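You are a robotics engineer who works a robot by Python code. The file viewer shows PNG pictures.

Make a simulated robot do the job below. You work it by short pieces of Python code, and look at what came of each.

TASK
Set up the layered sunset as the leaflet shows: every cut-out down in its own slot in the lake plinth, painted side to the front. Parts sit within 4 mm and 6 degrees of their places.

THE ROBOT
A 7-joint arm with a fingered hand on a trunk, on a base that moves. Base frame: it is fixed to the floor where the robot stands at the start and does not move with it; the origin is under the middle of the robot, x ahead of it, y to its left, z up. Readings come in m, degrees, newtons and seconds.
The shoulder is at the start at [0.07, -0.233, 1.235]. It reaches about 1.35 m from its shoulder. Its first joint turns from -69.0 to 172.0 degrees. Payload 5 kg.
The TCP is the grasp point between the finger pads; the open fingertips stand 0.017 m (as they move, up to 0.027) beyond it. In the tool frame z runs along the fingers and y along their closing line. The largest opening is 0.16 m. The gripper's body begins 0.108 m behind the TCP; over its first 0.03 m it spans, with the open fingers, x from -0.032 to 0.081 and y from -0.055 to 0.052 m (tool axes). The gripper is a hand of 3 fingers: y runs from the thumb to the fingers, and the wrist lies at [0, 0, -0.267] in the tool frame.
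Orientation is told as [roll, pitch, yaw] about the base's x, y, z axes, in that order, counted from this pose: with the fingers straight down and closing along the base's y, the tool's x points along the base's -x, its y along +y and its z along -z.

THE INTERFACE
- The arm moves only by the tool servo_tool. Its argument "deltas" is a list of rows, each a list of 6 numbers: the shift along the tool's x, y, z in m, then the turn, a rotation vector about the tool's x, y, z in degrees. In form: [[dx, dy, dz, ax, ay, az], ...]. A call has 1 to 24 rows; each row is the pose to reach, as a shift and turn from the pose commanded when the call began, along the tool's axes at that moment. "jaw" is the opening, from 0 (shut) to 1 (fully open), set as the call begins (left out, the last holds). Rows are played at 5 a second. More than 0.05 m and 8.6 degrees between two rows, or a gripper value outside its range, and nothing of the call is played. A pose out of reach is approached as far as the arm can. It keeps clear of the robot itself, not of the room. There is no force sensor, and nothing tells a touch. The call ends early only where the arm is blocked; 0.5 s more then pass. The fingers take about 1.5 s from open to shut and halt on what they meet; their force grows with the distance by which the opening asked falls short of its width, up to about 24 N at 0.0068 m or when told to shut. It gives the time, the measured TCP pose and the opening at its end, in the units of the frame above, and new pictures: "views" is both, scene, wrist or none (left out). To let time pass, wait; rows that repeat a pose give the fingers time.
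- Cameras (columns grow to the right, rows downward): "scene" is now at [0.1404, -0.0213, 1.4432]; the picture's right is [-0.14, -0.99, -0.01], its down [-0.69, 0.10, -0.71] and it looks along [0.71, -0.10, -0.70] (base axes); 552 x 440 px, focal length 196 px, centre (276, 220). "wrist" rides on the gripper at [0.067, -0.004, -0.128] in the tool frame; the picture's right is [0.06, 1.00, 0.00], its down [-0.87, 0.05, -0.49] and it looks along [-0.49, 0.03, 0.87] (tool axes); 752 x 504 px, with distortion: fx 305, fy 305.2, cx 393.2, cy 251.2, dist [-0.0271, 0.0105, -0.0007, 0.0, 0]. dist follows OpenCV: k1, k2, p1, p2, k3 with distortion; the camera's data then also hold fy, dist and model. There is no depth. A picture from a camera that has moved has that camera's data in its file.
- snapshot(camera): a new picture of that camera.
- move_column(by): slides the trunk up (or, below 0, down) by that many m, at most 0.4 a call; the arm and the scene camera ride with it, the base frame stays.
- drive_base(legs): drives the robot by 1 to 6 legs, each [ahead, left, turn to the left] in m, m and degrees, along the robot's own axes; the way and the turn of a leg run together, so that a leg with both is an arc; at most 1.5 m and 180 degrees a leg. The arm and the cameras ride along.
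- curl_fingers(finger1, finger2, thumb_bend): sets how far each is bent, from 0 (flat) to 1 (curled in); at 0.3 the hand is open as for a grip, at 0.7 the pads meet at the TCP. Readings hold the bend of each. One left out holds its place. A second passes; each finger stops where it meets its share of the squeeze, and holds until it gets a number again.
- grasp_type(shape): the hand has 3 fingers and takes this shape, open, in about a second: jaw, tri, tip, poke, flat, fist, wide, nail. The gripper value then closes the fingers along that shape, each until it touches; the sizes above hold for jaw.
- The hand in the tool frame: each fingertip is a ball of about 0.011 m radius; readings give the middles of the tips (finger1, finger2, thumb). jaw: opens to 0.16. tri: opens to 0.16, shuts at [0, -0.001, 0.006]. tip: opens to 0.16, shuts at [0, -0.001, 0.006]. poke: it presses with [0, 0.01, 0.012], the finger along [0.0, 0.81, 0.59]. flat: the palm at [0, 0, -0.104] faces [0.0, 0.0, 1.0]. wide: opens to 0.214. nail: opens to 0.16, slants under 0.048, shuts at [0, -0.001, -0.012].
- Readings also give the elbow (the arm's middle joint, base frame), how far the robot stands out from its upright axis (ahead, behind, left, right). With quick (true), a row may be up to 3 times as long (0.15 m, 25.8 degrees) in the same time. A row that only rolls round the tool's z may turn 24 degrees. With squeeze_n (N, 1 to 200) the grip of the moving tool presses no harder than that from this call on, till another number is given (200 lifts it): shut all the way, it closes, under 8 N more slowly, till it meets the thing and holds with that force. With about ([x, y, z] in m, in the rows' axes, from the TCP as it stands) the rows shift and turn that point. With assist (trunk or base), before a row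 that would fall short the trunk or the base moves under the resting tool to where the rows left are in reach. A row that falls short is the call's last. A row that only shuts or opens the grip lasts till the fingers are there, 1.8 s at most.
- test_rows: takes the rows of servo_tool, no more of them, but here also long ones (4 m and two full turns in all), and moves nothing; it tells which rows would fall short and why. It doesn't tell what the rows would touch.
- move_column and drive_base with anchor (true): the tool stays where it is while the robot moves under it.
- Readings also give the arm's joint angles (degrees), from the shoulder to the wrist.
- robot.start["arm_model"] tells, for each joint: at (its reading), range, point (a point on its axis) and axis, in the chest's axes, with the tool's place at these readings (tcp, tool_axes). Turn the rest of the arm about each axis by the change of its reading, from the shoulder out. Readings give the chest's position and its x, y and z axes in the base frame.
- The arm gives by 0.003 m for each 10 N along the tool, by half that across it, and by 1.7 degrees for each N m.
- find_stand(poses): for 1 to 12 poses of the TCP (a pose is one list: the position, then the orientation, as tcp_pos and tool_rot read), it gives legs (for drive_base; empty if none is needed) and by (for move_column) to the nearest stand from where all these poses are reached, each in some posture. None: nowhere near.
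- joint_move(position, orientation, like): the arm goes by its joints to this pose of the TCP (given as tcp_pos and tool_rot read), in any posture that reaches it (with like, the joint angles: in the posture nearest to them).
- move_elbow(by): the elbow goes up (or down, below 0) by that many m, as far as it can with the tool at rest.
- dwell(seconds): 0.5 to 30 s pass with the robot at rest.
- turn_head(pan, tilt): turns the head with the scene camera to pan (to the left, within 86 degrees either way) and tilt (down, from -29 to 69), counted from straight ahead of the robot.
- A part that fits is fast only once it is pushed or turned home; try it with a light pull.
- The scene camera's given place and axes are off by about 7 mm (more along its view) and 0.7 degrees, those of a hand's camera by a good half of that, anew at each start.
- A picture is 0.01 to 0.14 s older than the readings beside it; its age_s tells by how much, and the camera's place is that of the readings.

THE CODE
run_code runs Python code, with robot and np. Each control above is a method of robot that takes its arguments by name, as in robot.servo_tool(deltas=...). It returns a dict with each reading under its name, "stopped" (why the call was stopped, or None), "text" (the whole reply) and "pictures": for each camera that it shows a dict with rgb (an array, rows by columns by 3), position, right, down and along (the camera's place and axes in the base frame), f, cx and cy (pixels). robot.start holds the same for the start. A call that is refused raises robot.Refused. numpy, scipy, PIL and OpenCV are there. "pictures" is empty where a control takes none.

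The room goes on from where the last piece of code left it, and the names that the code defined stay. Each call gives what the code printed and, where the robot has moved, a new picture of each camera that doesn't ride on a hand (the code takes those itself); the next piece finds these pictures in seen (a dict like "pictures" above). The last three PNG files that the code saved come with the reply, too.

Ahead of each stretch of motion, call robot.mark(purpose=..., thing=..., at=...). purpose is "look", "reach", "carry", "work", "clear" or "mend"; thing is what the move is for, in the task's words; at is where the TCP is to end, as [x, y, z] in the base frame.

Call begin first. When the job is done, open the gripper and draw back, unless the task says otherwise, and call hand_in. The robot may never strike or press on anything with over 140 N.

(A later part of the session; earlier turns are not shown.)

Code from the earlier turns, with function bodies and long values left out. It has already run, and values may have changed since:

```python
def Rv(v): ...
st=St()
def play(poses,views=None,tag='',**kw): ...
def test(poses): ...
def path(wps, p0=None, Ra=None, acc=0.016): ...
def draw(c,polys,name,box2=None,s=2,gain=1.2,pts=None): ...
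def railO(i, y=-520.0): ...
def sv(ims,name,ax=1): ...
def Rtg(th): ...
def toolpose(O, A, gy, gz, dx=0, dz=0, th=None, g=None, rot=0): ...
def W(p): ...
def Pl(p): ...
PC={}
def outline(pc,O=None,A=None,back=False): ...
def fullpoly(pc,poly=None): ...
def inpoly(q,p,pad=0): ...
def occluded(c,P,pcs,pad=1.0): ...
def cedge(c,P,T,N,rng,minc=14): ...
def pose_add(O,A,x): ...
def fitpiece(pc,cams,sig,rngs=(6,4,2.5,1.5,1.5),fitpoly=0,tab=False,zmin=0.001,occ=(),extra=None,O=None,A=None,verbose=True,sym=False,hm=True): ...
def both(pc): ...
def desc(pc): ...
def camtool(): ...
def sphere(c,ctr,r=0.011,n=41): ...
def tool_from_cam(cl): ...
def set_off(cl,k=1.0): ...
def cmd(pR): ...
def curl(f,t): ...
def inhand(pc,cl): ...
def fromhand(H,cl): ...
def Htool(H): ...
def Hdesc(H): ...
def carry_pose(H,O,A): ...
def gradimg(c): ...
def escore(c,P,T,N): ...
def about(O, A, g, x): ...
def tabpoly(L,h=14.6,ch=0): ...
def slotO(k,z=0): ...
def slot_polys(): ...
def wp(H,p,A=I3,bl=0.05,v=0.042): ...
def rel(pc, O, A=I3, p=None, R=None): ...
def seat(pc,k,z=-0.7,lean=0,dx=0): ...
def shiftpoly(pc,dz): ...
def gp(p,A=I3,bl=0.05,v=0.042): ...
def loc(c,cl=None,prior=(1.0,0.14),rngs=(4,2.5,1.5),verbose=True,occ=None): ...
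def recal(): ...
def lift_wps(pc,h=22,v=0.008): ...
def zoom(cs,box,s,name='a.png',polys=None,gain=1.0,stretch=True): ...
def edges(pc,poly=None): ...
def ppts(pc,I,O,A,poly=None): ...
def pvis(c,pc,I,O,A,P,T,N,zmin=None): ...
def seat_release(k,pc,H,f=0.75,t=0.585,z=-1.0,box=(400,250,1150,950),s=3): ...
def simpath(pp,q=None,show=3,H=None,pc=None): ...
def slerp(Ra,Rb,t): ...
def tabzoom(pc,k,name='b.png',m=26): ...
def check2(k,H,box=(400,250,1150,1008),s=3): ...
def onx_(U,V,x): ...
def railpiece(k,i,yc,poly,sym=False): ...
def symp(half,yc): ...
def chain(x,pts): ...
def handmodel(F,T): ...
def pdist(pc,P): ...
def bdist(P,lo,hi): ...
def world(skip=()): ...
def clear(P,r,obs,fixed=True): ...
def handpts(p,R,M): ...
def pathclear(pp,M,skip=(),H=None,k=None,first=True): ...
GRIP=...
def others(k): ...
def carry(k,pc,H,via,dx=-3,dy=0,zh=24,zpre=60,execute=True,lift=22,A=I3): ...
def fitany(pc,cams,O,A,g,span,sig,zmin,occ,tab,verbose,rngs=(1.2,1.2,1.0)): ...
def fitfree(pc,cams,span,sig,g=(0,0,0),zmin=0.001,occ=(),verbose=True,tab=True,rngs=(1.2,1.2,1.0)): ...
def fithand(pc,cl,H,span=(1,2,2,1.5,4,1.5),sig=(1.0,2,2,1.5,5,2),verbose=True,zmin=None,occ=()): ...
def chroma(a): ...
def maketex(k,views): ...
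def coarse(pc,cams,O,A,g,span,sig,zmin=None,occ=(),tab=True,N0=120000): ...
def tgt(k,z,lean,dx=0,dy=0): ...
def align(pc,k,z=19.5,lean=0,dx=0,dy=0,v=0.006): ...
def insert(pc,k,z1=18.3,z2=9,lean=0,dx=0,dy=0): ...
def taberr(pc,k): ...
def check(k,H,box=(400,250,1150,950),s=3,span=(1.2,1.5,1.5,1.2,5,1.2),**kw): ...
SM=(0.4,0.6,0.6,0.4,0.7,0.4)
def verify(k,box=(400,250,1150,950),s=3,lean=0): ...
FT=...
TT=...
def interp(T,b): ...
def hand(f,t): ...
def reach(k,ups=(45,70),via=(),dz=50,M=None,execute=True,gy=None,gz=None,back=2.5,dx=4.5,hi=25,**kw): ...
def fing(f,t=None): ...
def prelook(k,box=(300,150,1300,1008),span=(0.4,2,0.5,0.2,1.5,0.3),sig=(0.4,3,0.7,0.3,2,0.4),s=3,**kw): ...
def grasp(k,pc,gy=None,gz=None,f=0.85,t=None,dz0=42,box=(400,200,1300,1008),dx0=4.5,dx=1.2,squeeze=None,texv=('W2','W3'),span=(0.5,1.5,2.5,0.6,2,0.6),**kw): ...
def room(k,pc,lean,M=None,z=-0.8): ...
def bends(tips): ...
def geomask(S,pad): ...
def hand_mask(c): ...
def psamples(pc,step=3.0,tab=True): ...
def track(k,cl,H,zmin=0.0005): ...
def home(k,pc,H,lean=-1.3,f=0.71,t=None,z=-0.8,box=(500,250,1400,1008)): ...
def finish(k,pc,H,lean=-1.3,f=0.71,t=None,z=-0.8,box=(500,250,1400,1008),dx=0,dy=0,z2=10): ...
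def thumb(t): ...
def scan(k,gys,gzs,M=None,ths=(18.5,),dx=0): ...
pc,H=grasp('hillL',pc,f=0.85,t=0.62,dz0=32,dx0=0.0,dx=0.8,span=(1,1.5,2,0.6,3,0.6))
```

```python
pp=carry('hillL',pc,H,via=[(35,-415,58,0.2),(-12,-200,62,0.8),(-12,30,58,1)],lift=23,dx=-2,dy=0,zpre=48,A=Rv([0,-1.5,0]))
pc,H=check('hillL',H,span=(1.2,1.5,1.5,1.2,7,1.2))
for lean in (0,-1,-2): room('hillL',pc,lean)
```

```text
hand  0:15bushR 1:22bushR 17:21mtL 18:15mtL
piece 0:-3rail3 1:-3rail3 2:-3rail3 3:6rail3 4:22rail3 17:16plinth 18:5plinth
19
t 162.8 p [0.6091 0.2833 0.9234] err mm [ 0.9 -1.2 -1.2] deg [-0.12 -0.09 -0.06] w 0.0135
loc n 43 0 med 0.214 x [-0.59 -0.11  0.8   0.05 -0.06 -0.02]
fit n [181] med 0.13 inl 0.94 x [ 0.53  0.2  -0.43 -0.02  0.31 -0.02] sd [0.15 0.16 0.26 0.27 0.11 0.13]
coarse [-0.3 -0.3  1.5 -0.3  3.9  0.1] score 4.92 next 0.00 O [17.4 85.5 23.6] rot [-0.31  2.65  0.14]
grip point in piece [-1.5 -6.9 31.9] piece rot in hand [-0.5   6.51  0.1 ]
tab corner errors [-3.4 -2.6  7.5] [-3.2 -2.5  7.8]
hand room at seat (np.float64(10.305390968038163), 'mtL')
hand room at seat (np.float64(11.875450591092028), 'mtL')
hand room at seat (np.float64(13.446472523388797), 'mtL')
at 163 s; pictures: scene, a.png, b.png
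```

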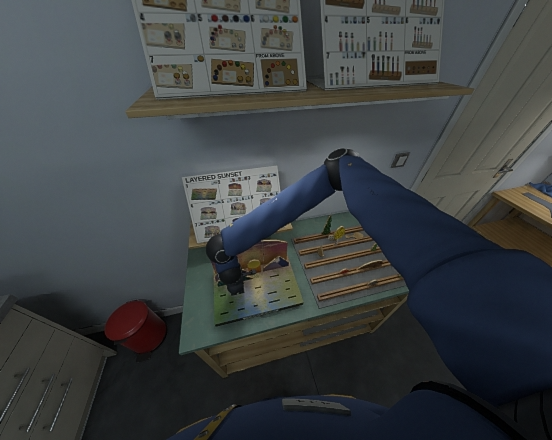

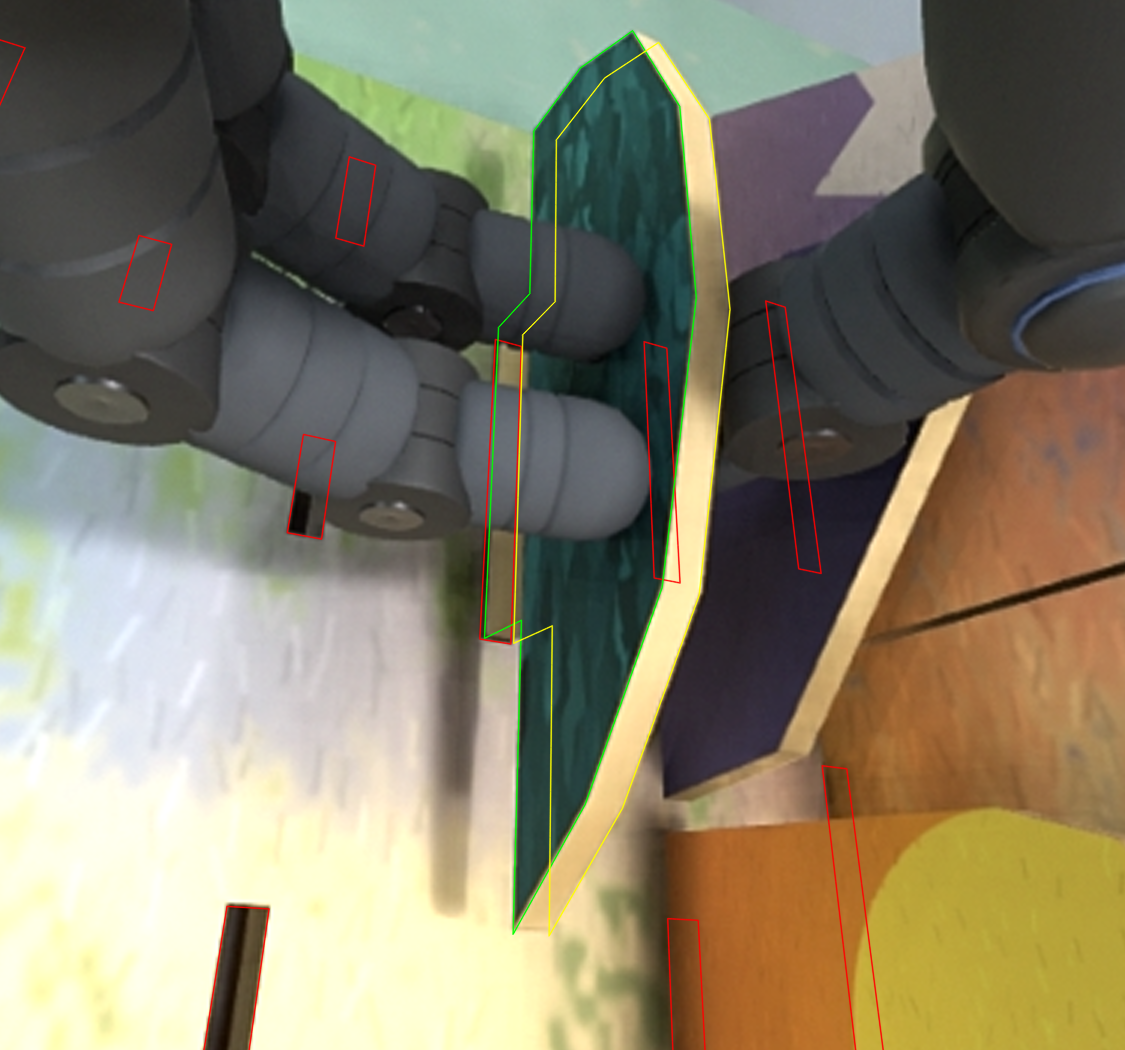

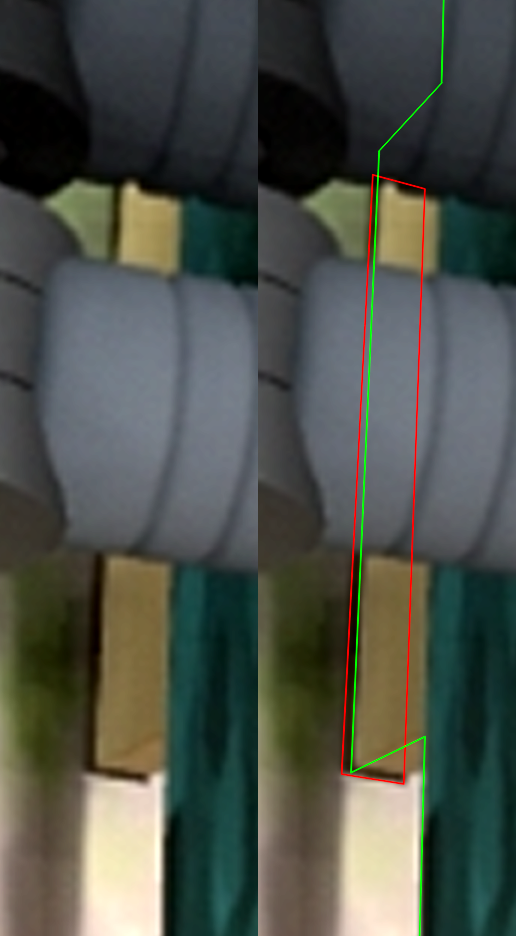

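```python
align(pc,'hillL',z=20,lean=0)
pc,H=check('hillL',H,span=SM)
```

```text
t 163.7 p [0.6091 0.2859 0.9209] err mm [-0.4 -1.1  0.8] deg [-0.21 -0.15  0.16] w 0.0138
loc n 40 0 med 0.197 x [-0.78  0.03  0.44  0.06 -0.09  0.01]
fit n [184] med 0.14 inl 0.96 x [ 0.17  0.47 -0.13 -0.04  0.46  0.19] sd [0.15 0.15 0.25 0.26 0.11 0.12]
coarse [-0.4 -0.5  0.1  0.1 -0.3 -0.2] score 4.93 next 0.00 O [18.3 89.4 21.1] rot [-0.09 -0.03  0.14]
grip point in piece [-1.6 -6.9 31.9] piece rot in hand [-0.5   6.57  0.1 ]
tab corner errors [-1.8  1.3  5.1] [-1.6  1.3  5.2]
at 164 s; pictures: scene, a.png, b.png
```

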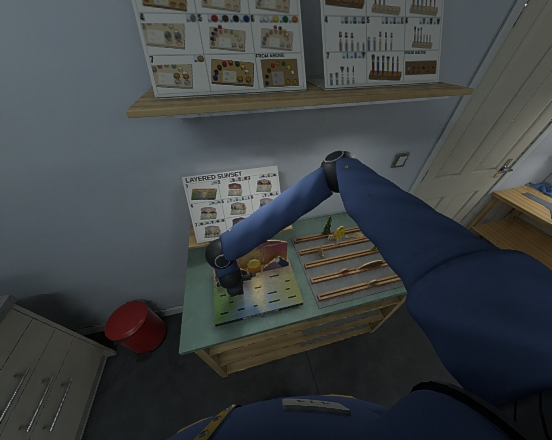

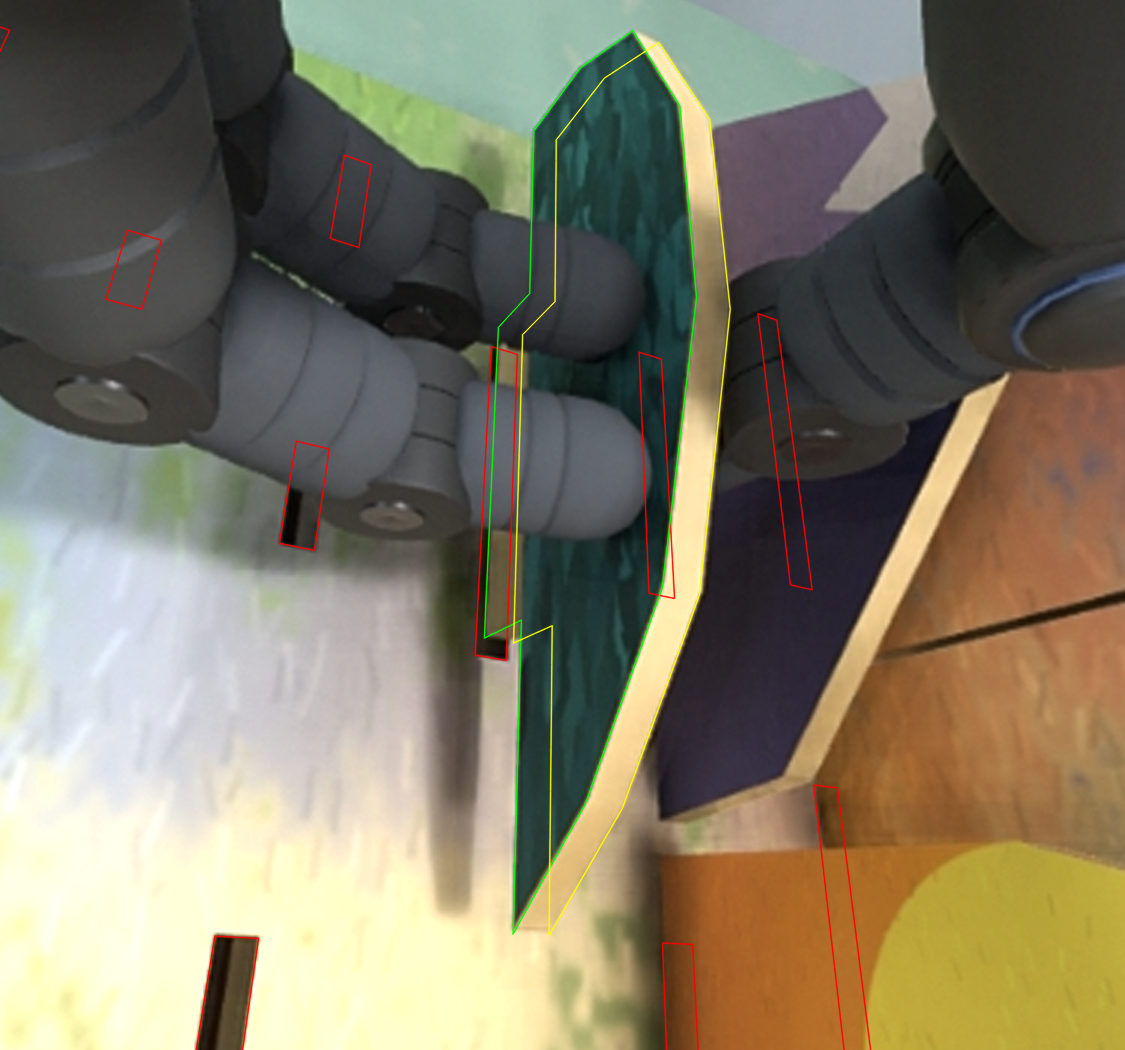

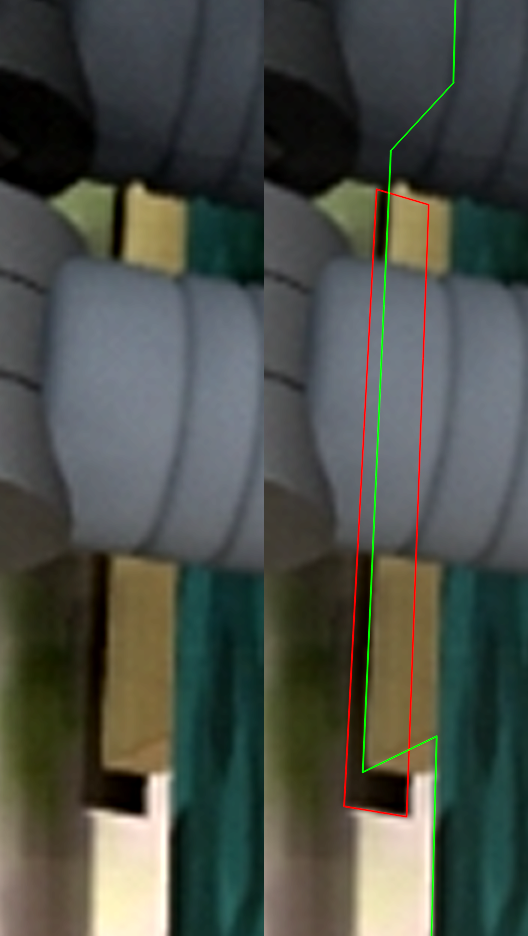

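```python
pc,H=finish('hillL',pc,H,lean=0,f=0.745,t=0.59)
```

```text
t 164.8 p [0.6114 0.286  0.9102] err mm [0.1 0.1 1.2] deg [ 0.29 -0.03  0.2 ] w 0.0138
loc n 36 0 med 0.263 x [-1.62  0.86  0.22  0.01 -0.1  -0.01]
fit n [163] med 0.13 inl 0.96 x [ 0.08 -0.1  -0.   -0.19  0.42 -0.08] sd [0.13 0.16 0.22 0.23 0.12 0.11]
coarse [-0.2  0.1 -0.1 -0.  -0.3  0. ] score 5.11 next 0.00 O [20.1 88.4 10.6] rot [ 0.19 -0.03  0.07]
grip point in piece [-1.6 -6.9 31.9] piece rot in hand [-0.78  6.66  0.12] rel slot [ 0.1  0.4 10.6] [ 0.19 -0.03  0.07]
t 166.1 p [0.6113 0.2863 0.8996] err mm [0.  0.6 1.9] deg [ 0.1  -0.28  0.07] w 0.0139
bend [0.74, 0.74, 0.59] tips [[0.0155, 0.0026, 0.0012], [-0.0149, 0.0019, 0.0005], [0.0001, -0.0337, 0.0049]] w 0.0244 
loc n 43 0 med 0.151 x [ 0.25 -0.34  0.43  0.08  0.02 -0.05]
fit n [120] med 0.13 inl 0.98 x [ 0.18 -0.02 -0.4   0.09  0.63  0.15] sd [0.26 0.32 0.26 0.25 0.19 0.11]
coarse [-0.2  0.4 -0.2 -0.  -1.8 -0.1] score 5.30 next 0.00 O [19.8 88.6 -0.3] rot [ 0.07 -1.2   0.1 ]
rel slot [-0.2  0.6 -0.3]
room (np.float64(6.325933147528545), 'plinth')
at 167 s; pictures: scene, a.png
```

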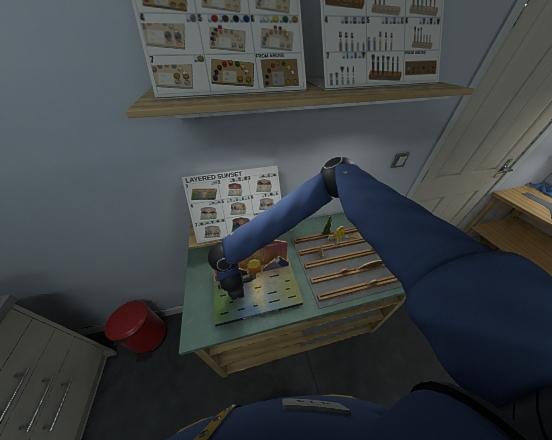

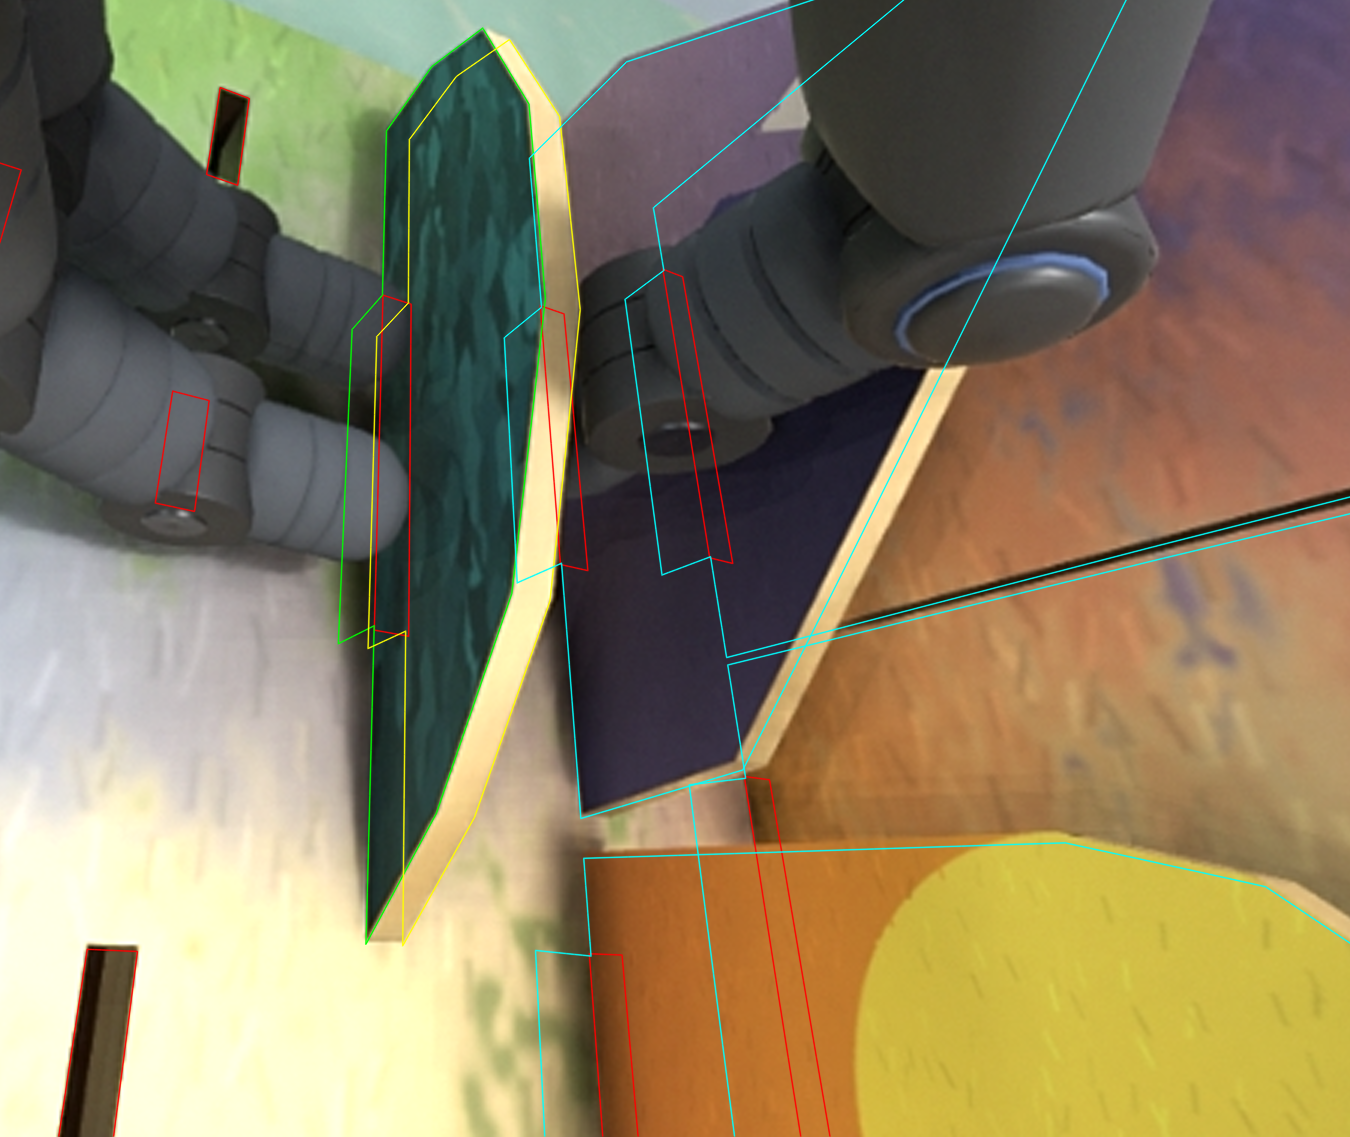

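```python
HOPEN=hand(*bends(st.last['fingertips']));print(bends(st.last['fingertips']))
GRIP['hillR']=(-12,32)
pp=reach('hillR',ups=(42,62),via=[(-15,-60,115,0.4),(-35,-400,115,0.9)],back=1.8,dx=1.5,dz=38,execute=False)
scan('hillR',(-12,),(32,),dx=1.5)
```

```text
(np.float64(0.7397727272727272), np.float64(0.5913636363636363))
hand  0:2hillL 1:3hillL 2:3hillL 3:8hillL 4:24mtL 20:22hillR 21:11hillR
22 every row is in reach
fingertips at the last pose, as now bent (base frame): [[0.621, -0.399, 0.933], [0.617, -0.369, 0.934], [0.654, -0.38, 0.94]]
hillR th 18.5 gy -12 gz 32 pick open 8.1 rail4 | shut 13.1 rail4 | seat shut 3.3 mtR | open 1.1 mtR
at 167 s; pictures: scene
```

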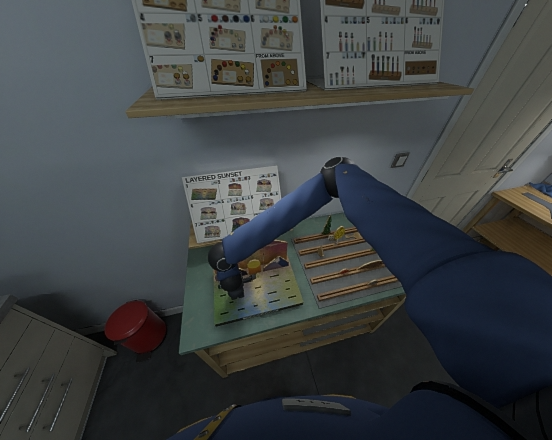

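```python
pp=reach('hillR',ups=(42,62),via=[(-15,-60,115,0.4),(-35,-400,115,0.9)],back=1.8,dx=1.5,dz=38)
pc=prelook('hillR',span=(0.4,4,0.5,0.2,2,0.3),sig=(0.4,5,0.7,0.3,2,0.4))
```

```text
hand  0:2hillL 1:3hillL 2:3hillL 3:8hillL 4:24mtL 20:22hillR 21:11hillR
22 
t 172.2 p [ 0.6202 -0.3836  0.9345] err mm [-0.8  1.  -0.9] deg [ 0.04 -0.23  0.08] w 0.0244
loc n 0 402 med 0.076 x [-0.98 -0.87  1.35  0.06 -0.    0.03]
fit n [75] med 0.14 inl 0.91 x [-0.26 -0.08  0.06  0.06  0.1   0.23] sd [0.31 0.19 0.44 0.27 0.34 0.15]
coarse [-0.1  4.6  0.2 -0.  -0.3 -0.5] score 4.38 next 0.00 O [ -42.3 -568.4   -3.1] rot [0.03 0.25 0.24]
at 172 s; pictures: scene, a.png
```

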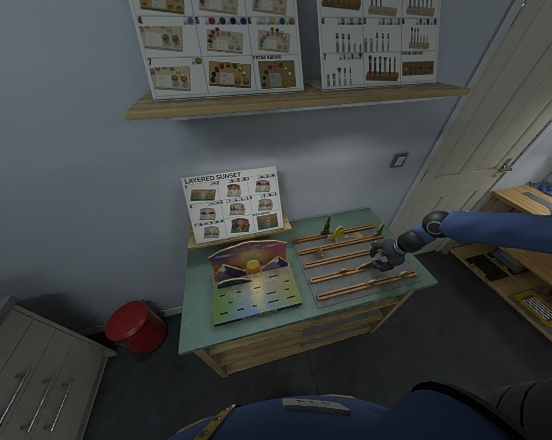

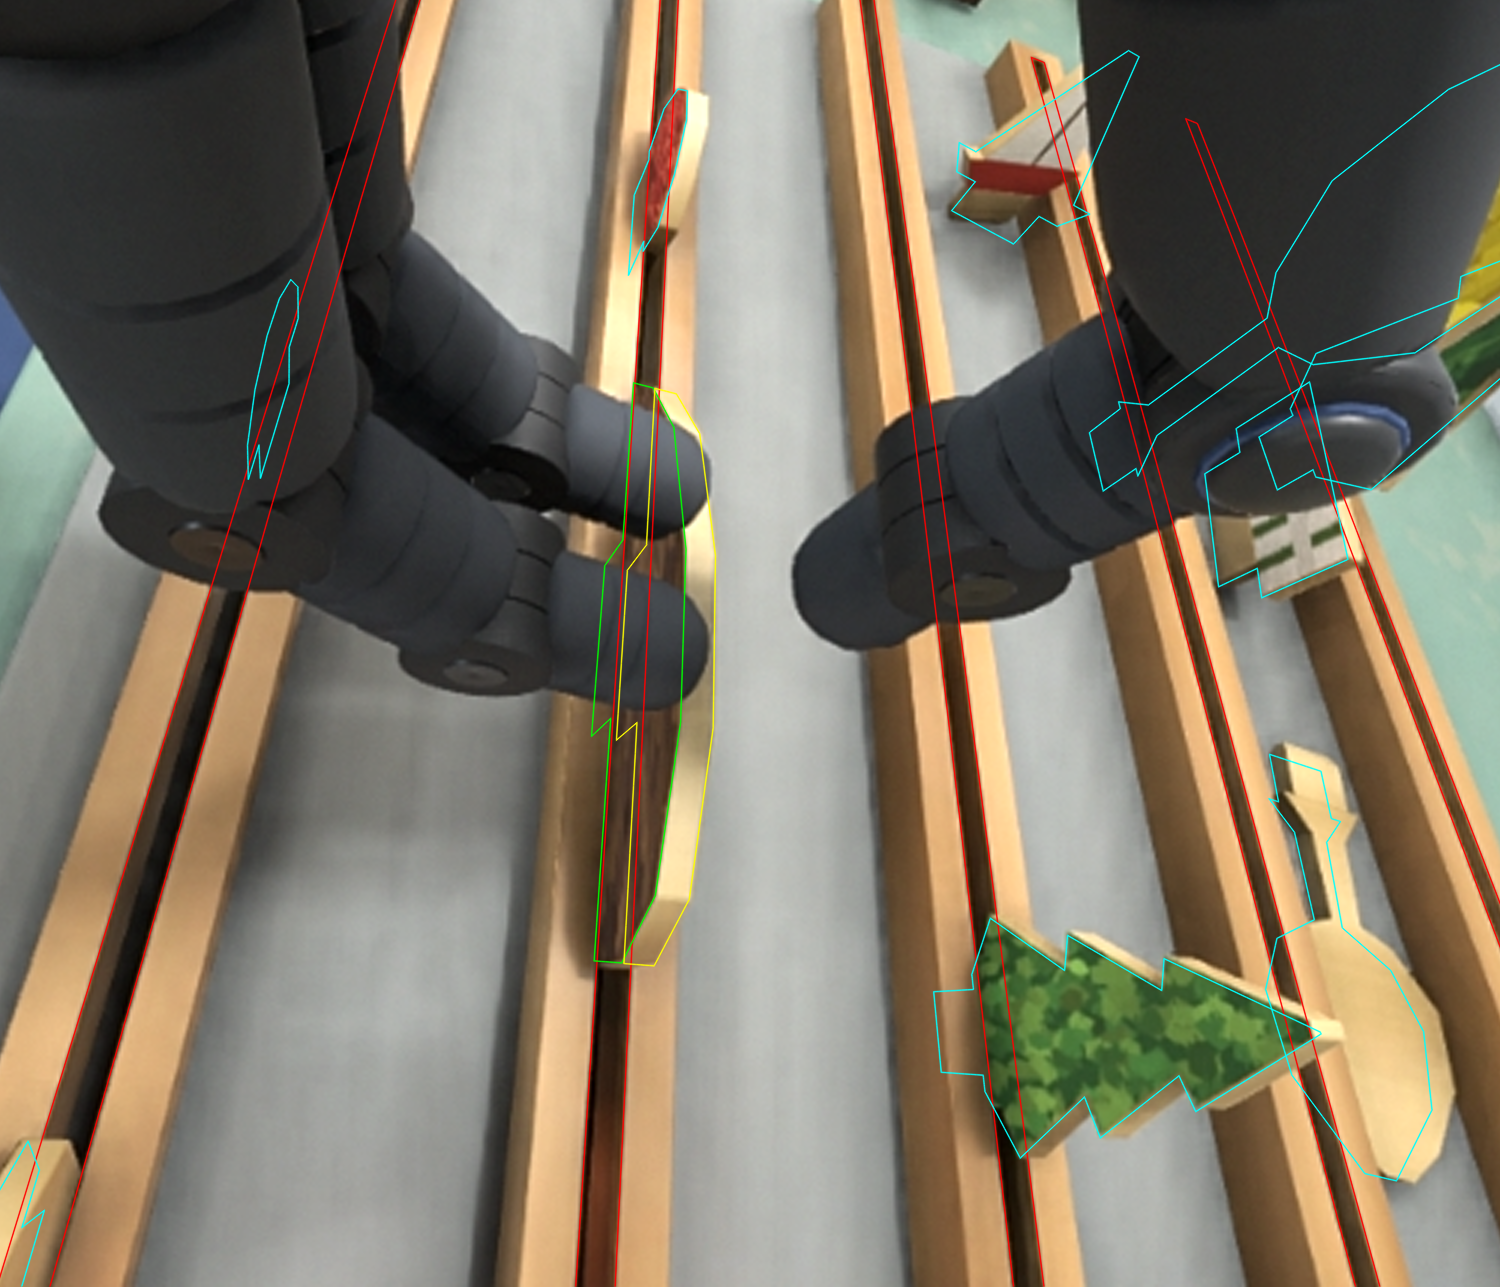

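```python
PC['hillR'].update(O=pc['O'])
pc,H=grasp('hillR',pc,f=0.85,t=0.62,dz0=28,dx0=1.2,dx=1.0,span=(1,1.5,2,0.6,3,0.6))
pp=carry('hillR',pc,H,via=[(-40,-555,62,0.2),(-18,-300,66,0.8)],lift=23,dx=-2,dy=0,zpre=48,A=Rv([0,-3,0]),execute=False)
```

```text
offset mm [ 0.1 -2.5  0.5] deg [ 0.04  0.09 -0.08]
t 173.7 p [ 0.6177 -0.3802  0.8978] err mm [-1.6  1.4 -0.2] deg [0.01 0.25 0.24] w 0.0244
bend [0.81, 0.81, 0.42] tips [[0.0153, -0.0105, -0.0096], [-0.0147, -0.0114, -0.0102], [-0.0002, -0.0316, 0.006]] w 0.0158 
loc n 0 291 med 0.078 x [-0.37  0.66 -0.08 -0.05  0.07 -0.08]
fit n [94] med 0.11 inl 0.99 x [-0.02  0.18 -0.25  0.26  0.25  0.26] sd [0.5  0.39 0.47 0.35 0.44 0.18]
coarse [ 0.3 -0.9 -0.5 -0.3  3.1 -0.2] score 4.89 next 0.00 O [ -41.9 -569.1   -2.7] rot [-0.25  3.33  0.17]
grip point in piece [ -3.1 -12.5  29.2] piece rot in hand [-0.33  2.72 -0.28]
hand  0:16rail4 1:23rail4 17:23mtR 18:18mtR
piece 0:-3rail4 1:-3rail4 2:-1rail4 3:8rail4 4:23rail4 6:17bushR 7:15bushR 8:18bushR 17:16plinth 18:5plinth
19
every row is in reach
fingertips at the last pose, as now bent (base frame): [[0.633, 0.084, 0.933], [0.63, 0.114, 0.933], [0.656, 0.101, 0.926]]
at 175 s; pictures: scene, a.png
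```

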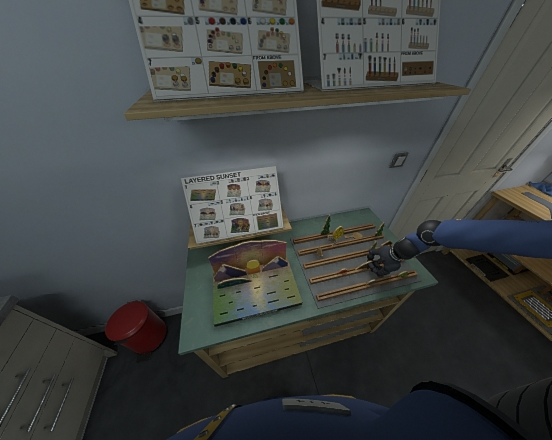

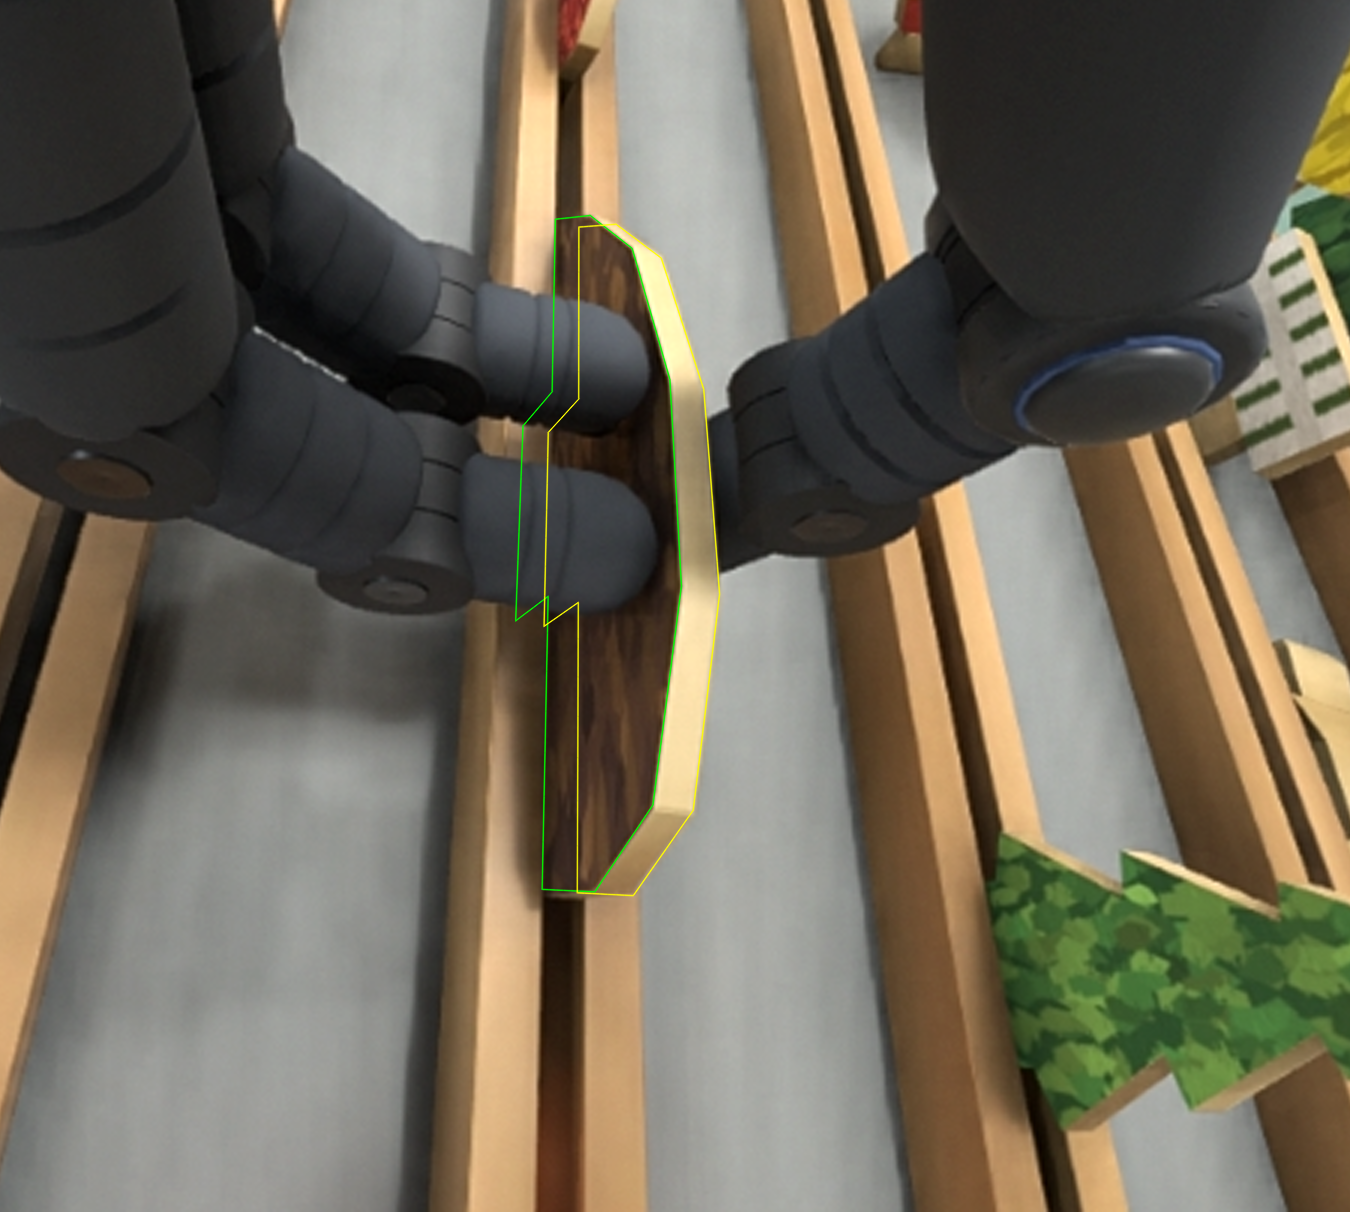

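```python
pp=carry('hillR',pc,H,via=[(-40,-555,62,0.2),(-18,-300,66,0.8)],lift=23,dx=0,dy=0,zpre=48,A=Rv([0,-4,0]))
pc,H=check('hillR',H,span=(1.2,1.5,2,1.2,9,1.2))
for lean in (0,-1,-2): room('hillR',pc,lean)
print(st.last['bend'],st.last['fingertips'])
```

```text
hand  0:16rail4 1:23rail4 17:22mtR 18:17mtR
piece 0:-3rail4 1:-3rail4 2:-1rail4 3:8rail4 4:23rail4 6:17bushR 7:15bushR 8:18bushR 17:16plinth 18:5plinth
19
t 179.6 p [0.6271 0.0968 0.9182] err mm [-0.5 -0.4 -1.3] deg [0.12 0.02 0.19] w 0.016
loc n 94 0 med 0.12 x [-1.03  0.79  1.25 -0.   -0.02 -0.05]
fit n [119] med 0.11 inl 0.92 x [-0.43 -0.59  0.45 -0.72  0.25 -0.49] sd [0.24 0.26 0.26 0.19 0.28 0.15]
coarse [ 1.8  0.2  0.7 -2.2 14.6  1.7] score 4.52 next 3.79 O [ 12.6 -96.1  23.5] rot [-3.37 12.18  0.86]
grip point in piece [ -3.9 -12.1  26.2] piece rot in hand [-3.74 18.94  0.57]
tab corner errors [-11.3  -2.1   6.6] [-10.3  -2.    9.1]
hand room at seat (np.float64(-10.5), 'mtR')
hand room at seat (np.float64(-10.5), 'mtR')
hand room at seat (np.float64(-10.5), 'mtR')
[0.82, 0.82, 0.38] [[0.0145, -0.0134, -0.013], [-0.0157, -0.0125, -0.0129], [-0.0002, -0.0297, 0.0073]]
at 180 s; pictures: scene, a.png, b.png
```

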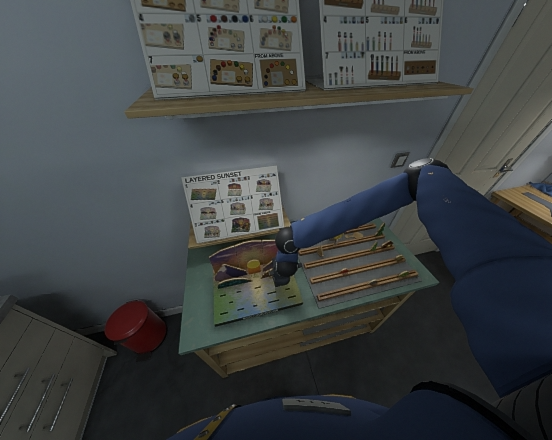

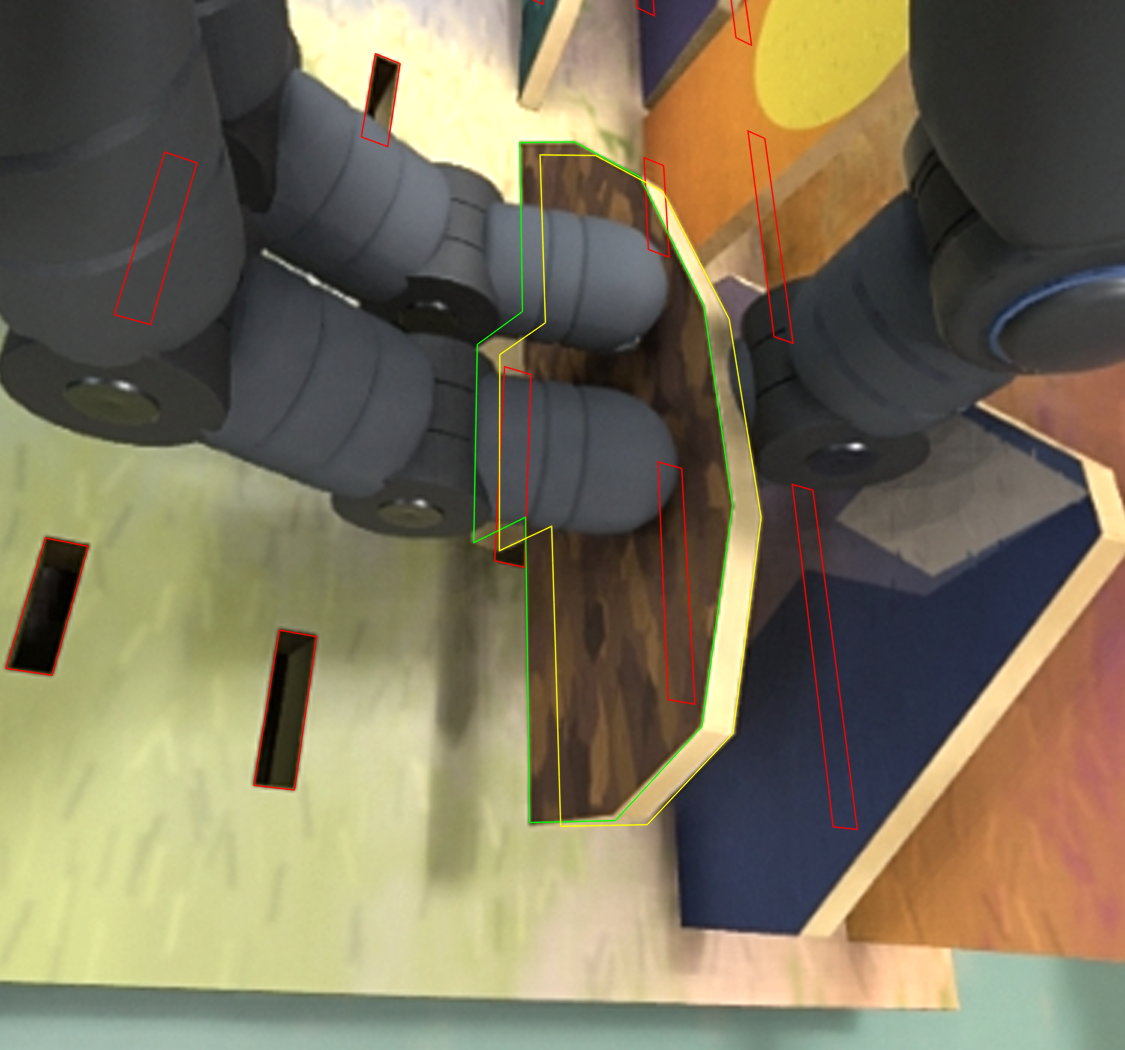

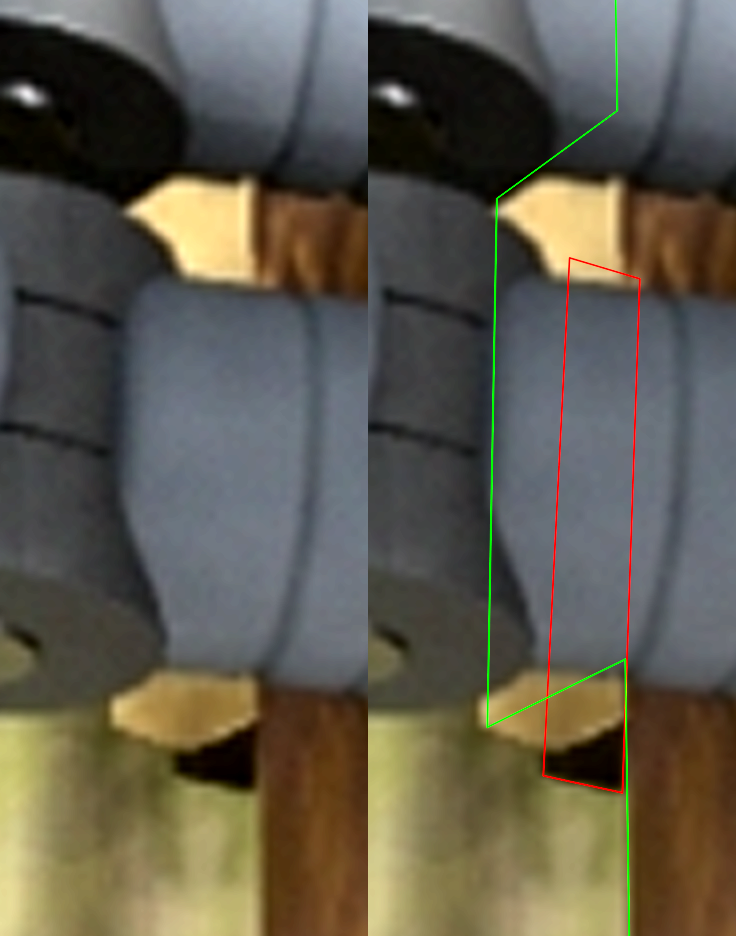

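```python
cl=st.cl
pc,H=fithand(PC['hillR'],cl,H,span=(1.2,1.5,2,1.5,4,1.2));taberr(pc,'hillR')
draw(cl,slot_polys()+both(pc),'a.png',(650,320,1000,840),s=6)
print(FT[0.81],FT[0.79],FT[0.75],TT[0.62])
for lean in (0,1,2):
  for f_ in (0.82,0.79,0.77,0.745):
    room('hillR',pc,lean,M=hand(f_,0.61))
```

```text
fit n [120] med 0.11 inl 0.91 x [-0.16  0.16 -0.11  0.06  0.67  0.58] sd [0.22 0.25 0.25 0.19 0.27 0.15]
coarse [-0.1  0.  -0.1  0.  -0.6 -0.3] score 5.09 next 0.00 O [ 12.6 -96.1  23.4] rot [-3.35 12.26  0.87]
grip point in piece [ -4.  -12.1  26.2] piece rot in hand [-3.72 19.01  0.59]
tab corner errors [-11.3  -2.1   6.6] [-10.3  -2.    9. ]
[(-11.5, -11.5), (14, -18.4), (42.6, -52.3)] [(-7.5, -8), (18.5, -17.1), (43.6, -52.5)] [(0, -1), (23.7, -13), (45.8, -52)] [(-28.3, 5.4), (-39.1, -18.3), (-60.3, -55.4)]
hand room at seat (np.float64(5.133560879565936), 'plinth')
hand room at seat (np.float64(1.3693165740022906), 'plinth')
hand room at seat (np.float64(-1.8336323763455287), 'plinth')
hand room at seat (np.float64(-5.659817431193941), 'plinth')
hand room at seat (np.float64(5.796946991555657), 'plinth')
hand room at seat (np.float64(2.0817532717195775), 'plinth')
hand room at seat (np.float64(-1.106504928900435), 'plinth')
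hand room at seat (np.float64(-4.908008681362192), 'plinth')
hand room at seat (np.float64(6.455125207870051), 'plinth')
hand room at seat (np.float64(2.7901137577583413), 'plinth')
hand room at seat (np.float64(-0.38248251880065176), 'plinth')
hand room at seat (np.float64(-4.1581469940065965), 'plinth')
at 180 s; pictures: a.png
```

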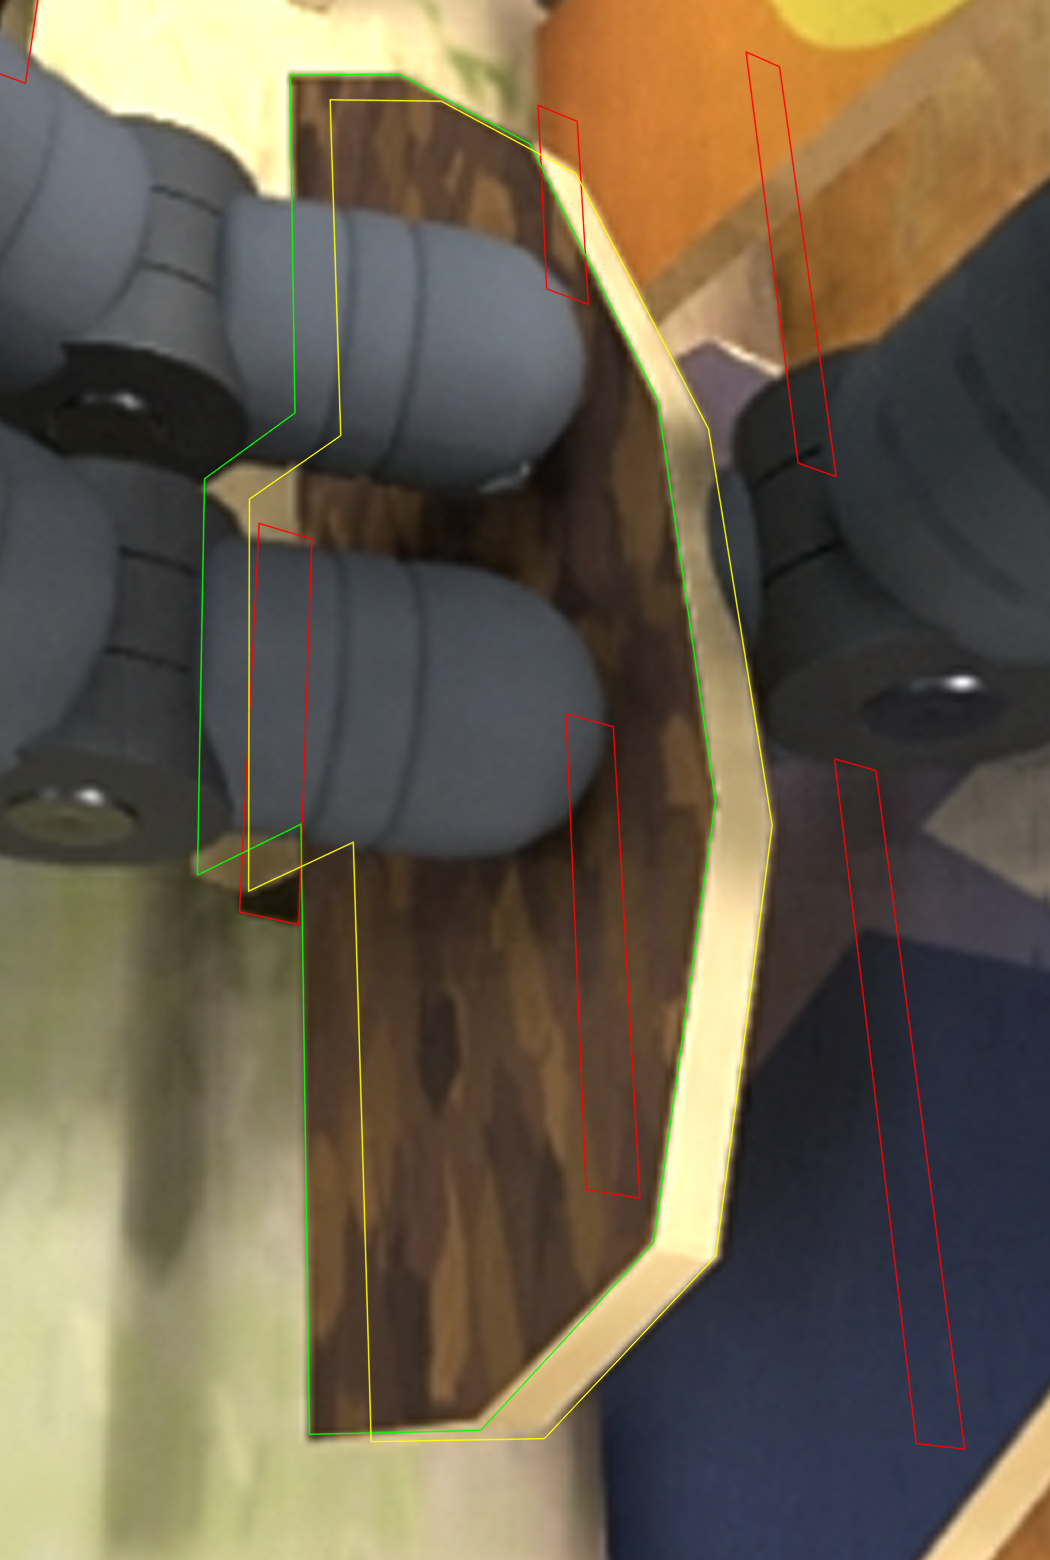

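```python
a=rel(pc,*tgt('hillR',20.5,0.5));pp=path([(a[0],a[1],0,0.012)]);print(len(pp),test(pp)[:60]);pathclear(pp,hand(0.82,0.61),H=H,k='hillR')
play(pp)
pc,H=check('hillR',H,span=SM)
```

```text
6 every row is in reach
fingertips at the last pose, as now be
hand  0:16mtR 1:17mtR 2:16mtR 3:16mtR 4:16mtR 5:15mtR
piece 0:5plinth 1:4plinth 2:4plinth 3:4plinth 4:3plinth 5:3plinth
t 181.3 p [0.6321 0.0972 0.9107] err mm [ 0.5 -0.8 -2.3] deg [ 0.07  0.08 -0.23] w 0.016
loc n 81 0 med 0.199 x [ 0.47 -0.83  0.55 -0.08  0.   -0.01]
fit n [122] med 0.12 inl 0.96 x [-0.11 -0.24  0.01 -0.16  0.44  0.22] sd [0.21 0.2  0.22 0.19 0.24 0.15]
coarse [ 0.1  0.4 -0.1  0.2 -0.3 -0.2] score 5.10 next 0.00 O [ 20.9 -95.9  19.5] rot [ 0.08  0.85 -0.15]
grip point in piece [ -4.2 -12.4  26.4] piece rot in hand [-3.6  19.3   0.67]
tab corner errors [ 0.7 -0.9  3.6] [ 0.6 -0.9  3.5]
at 181 s; pictures: scene, a.png, b.png
```

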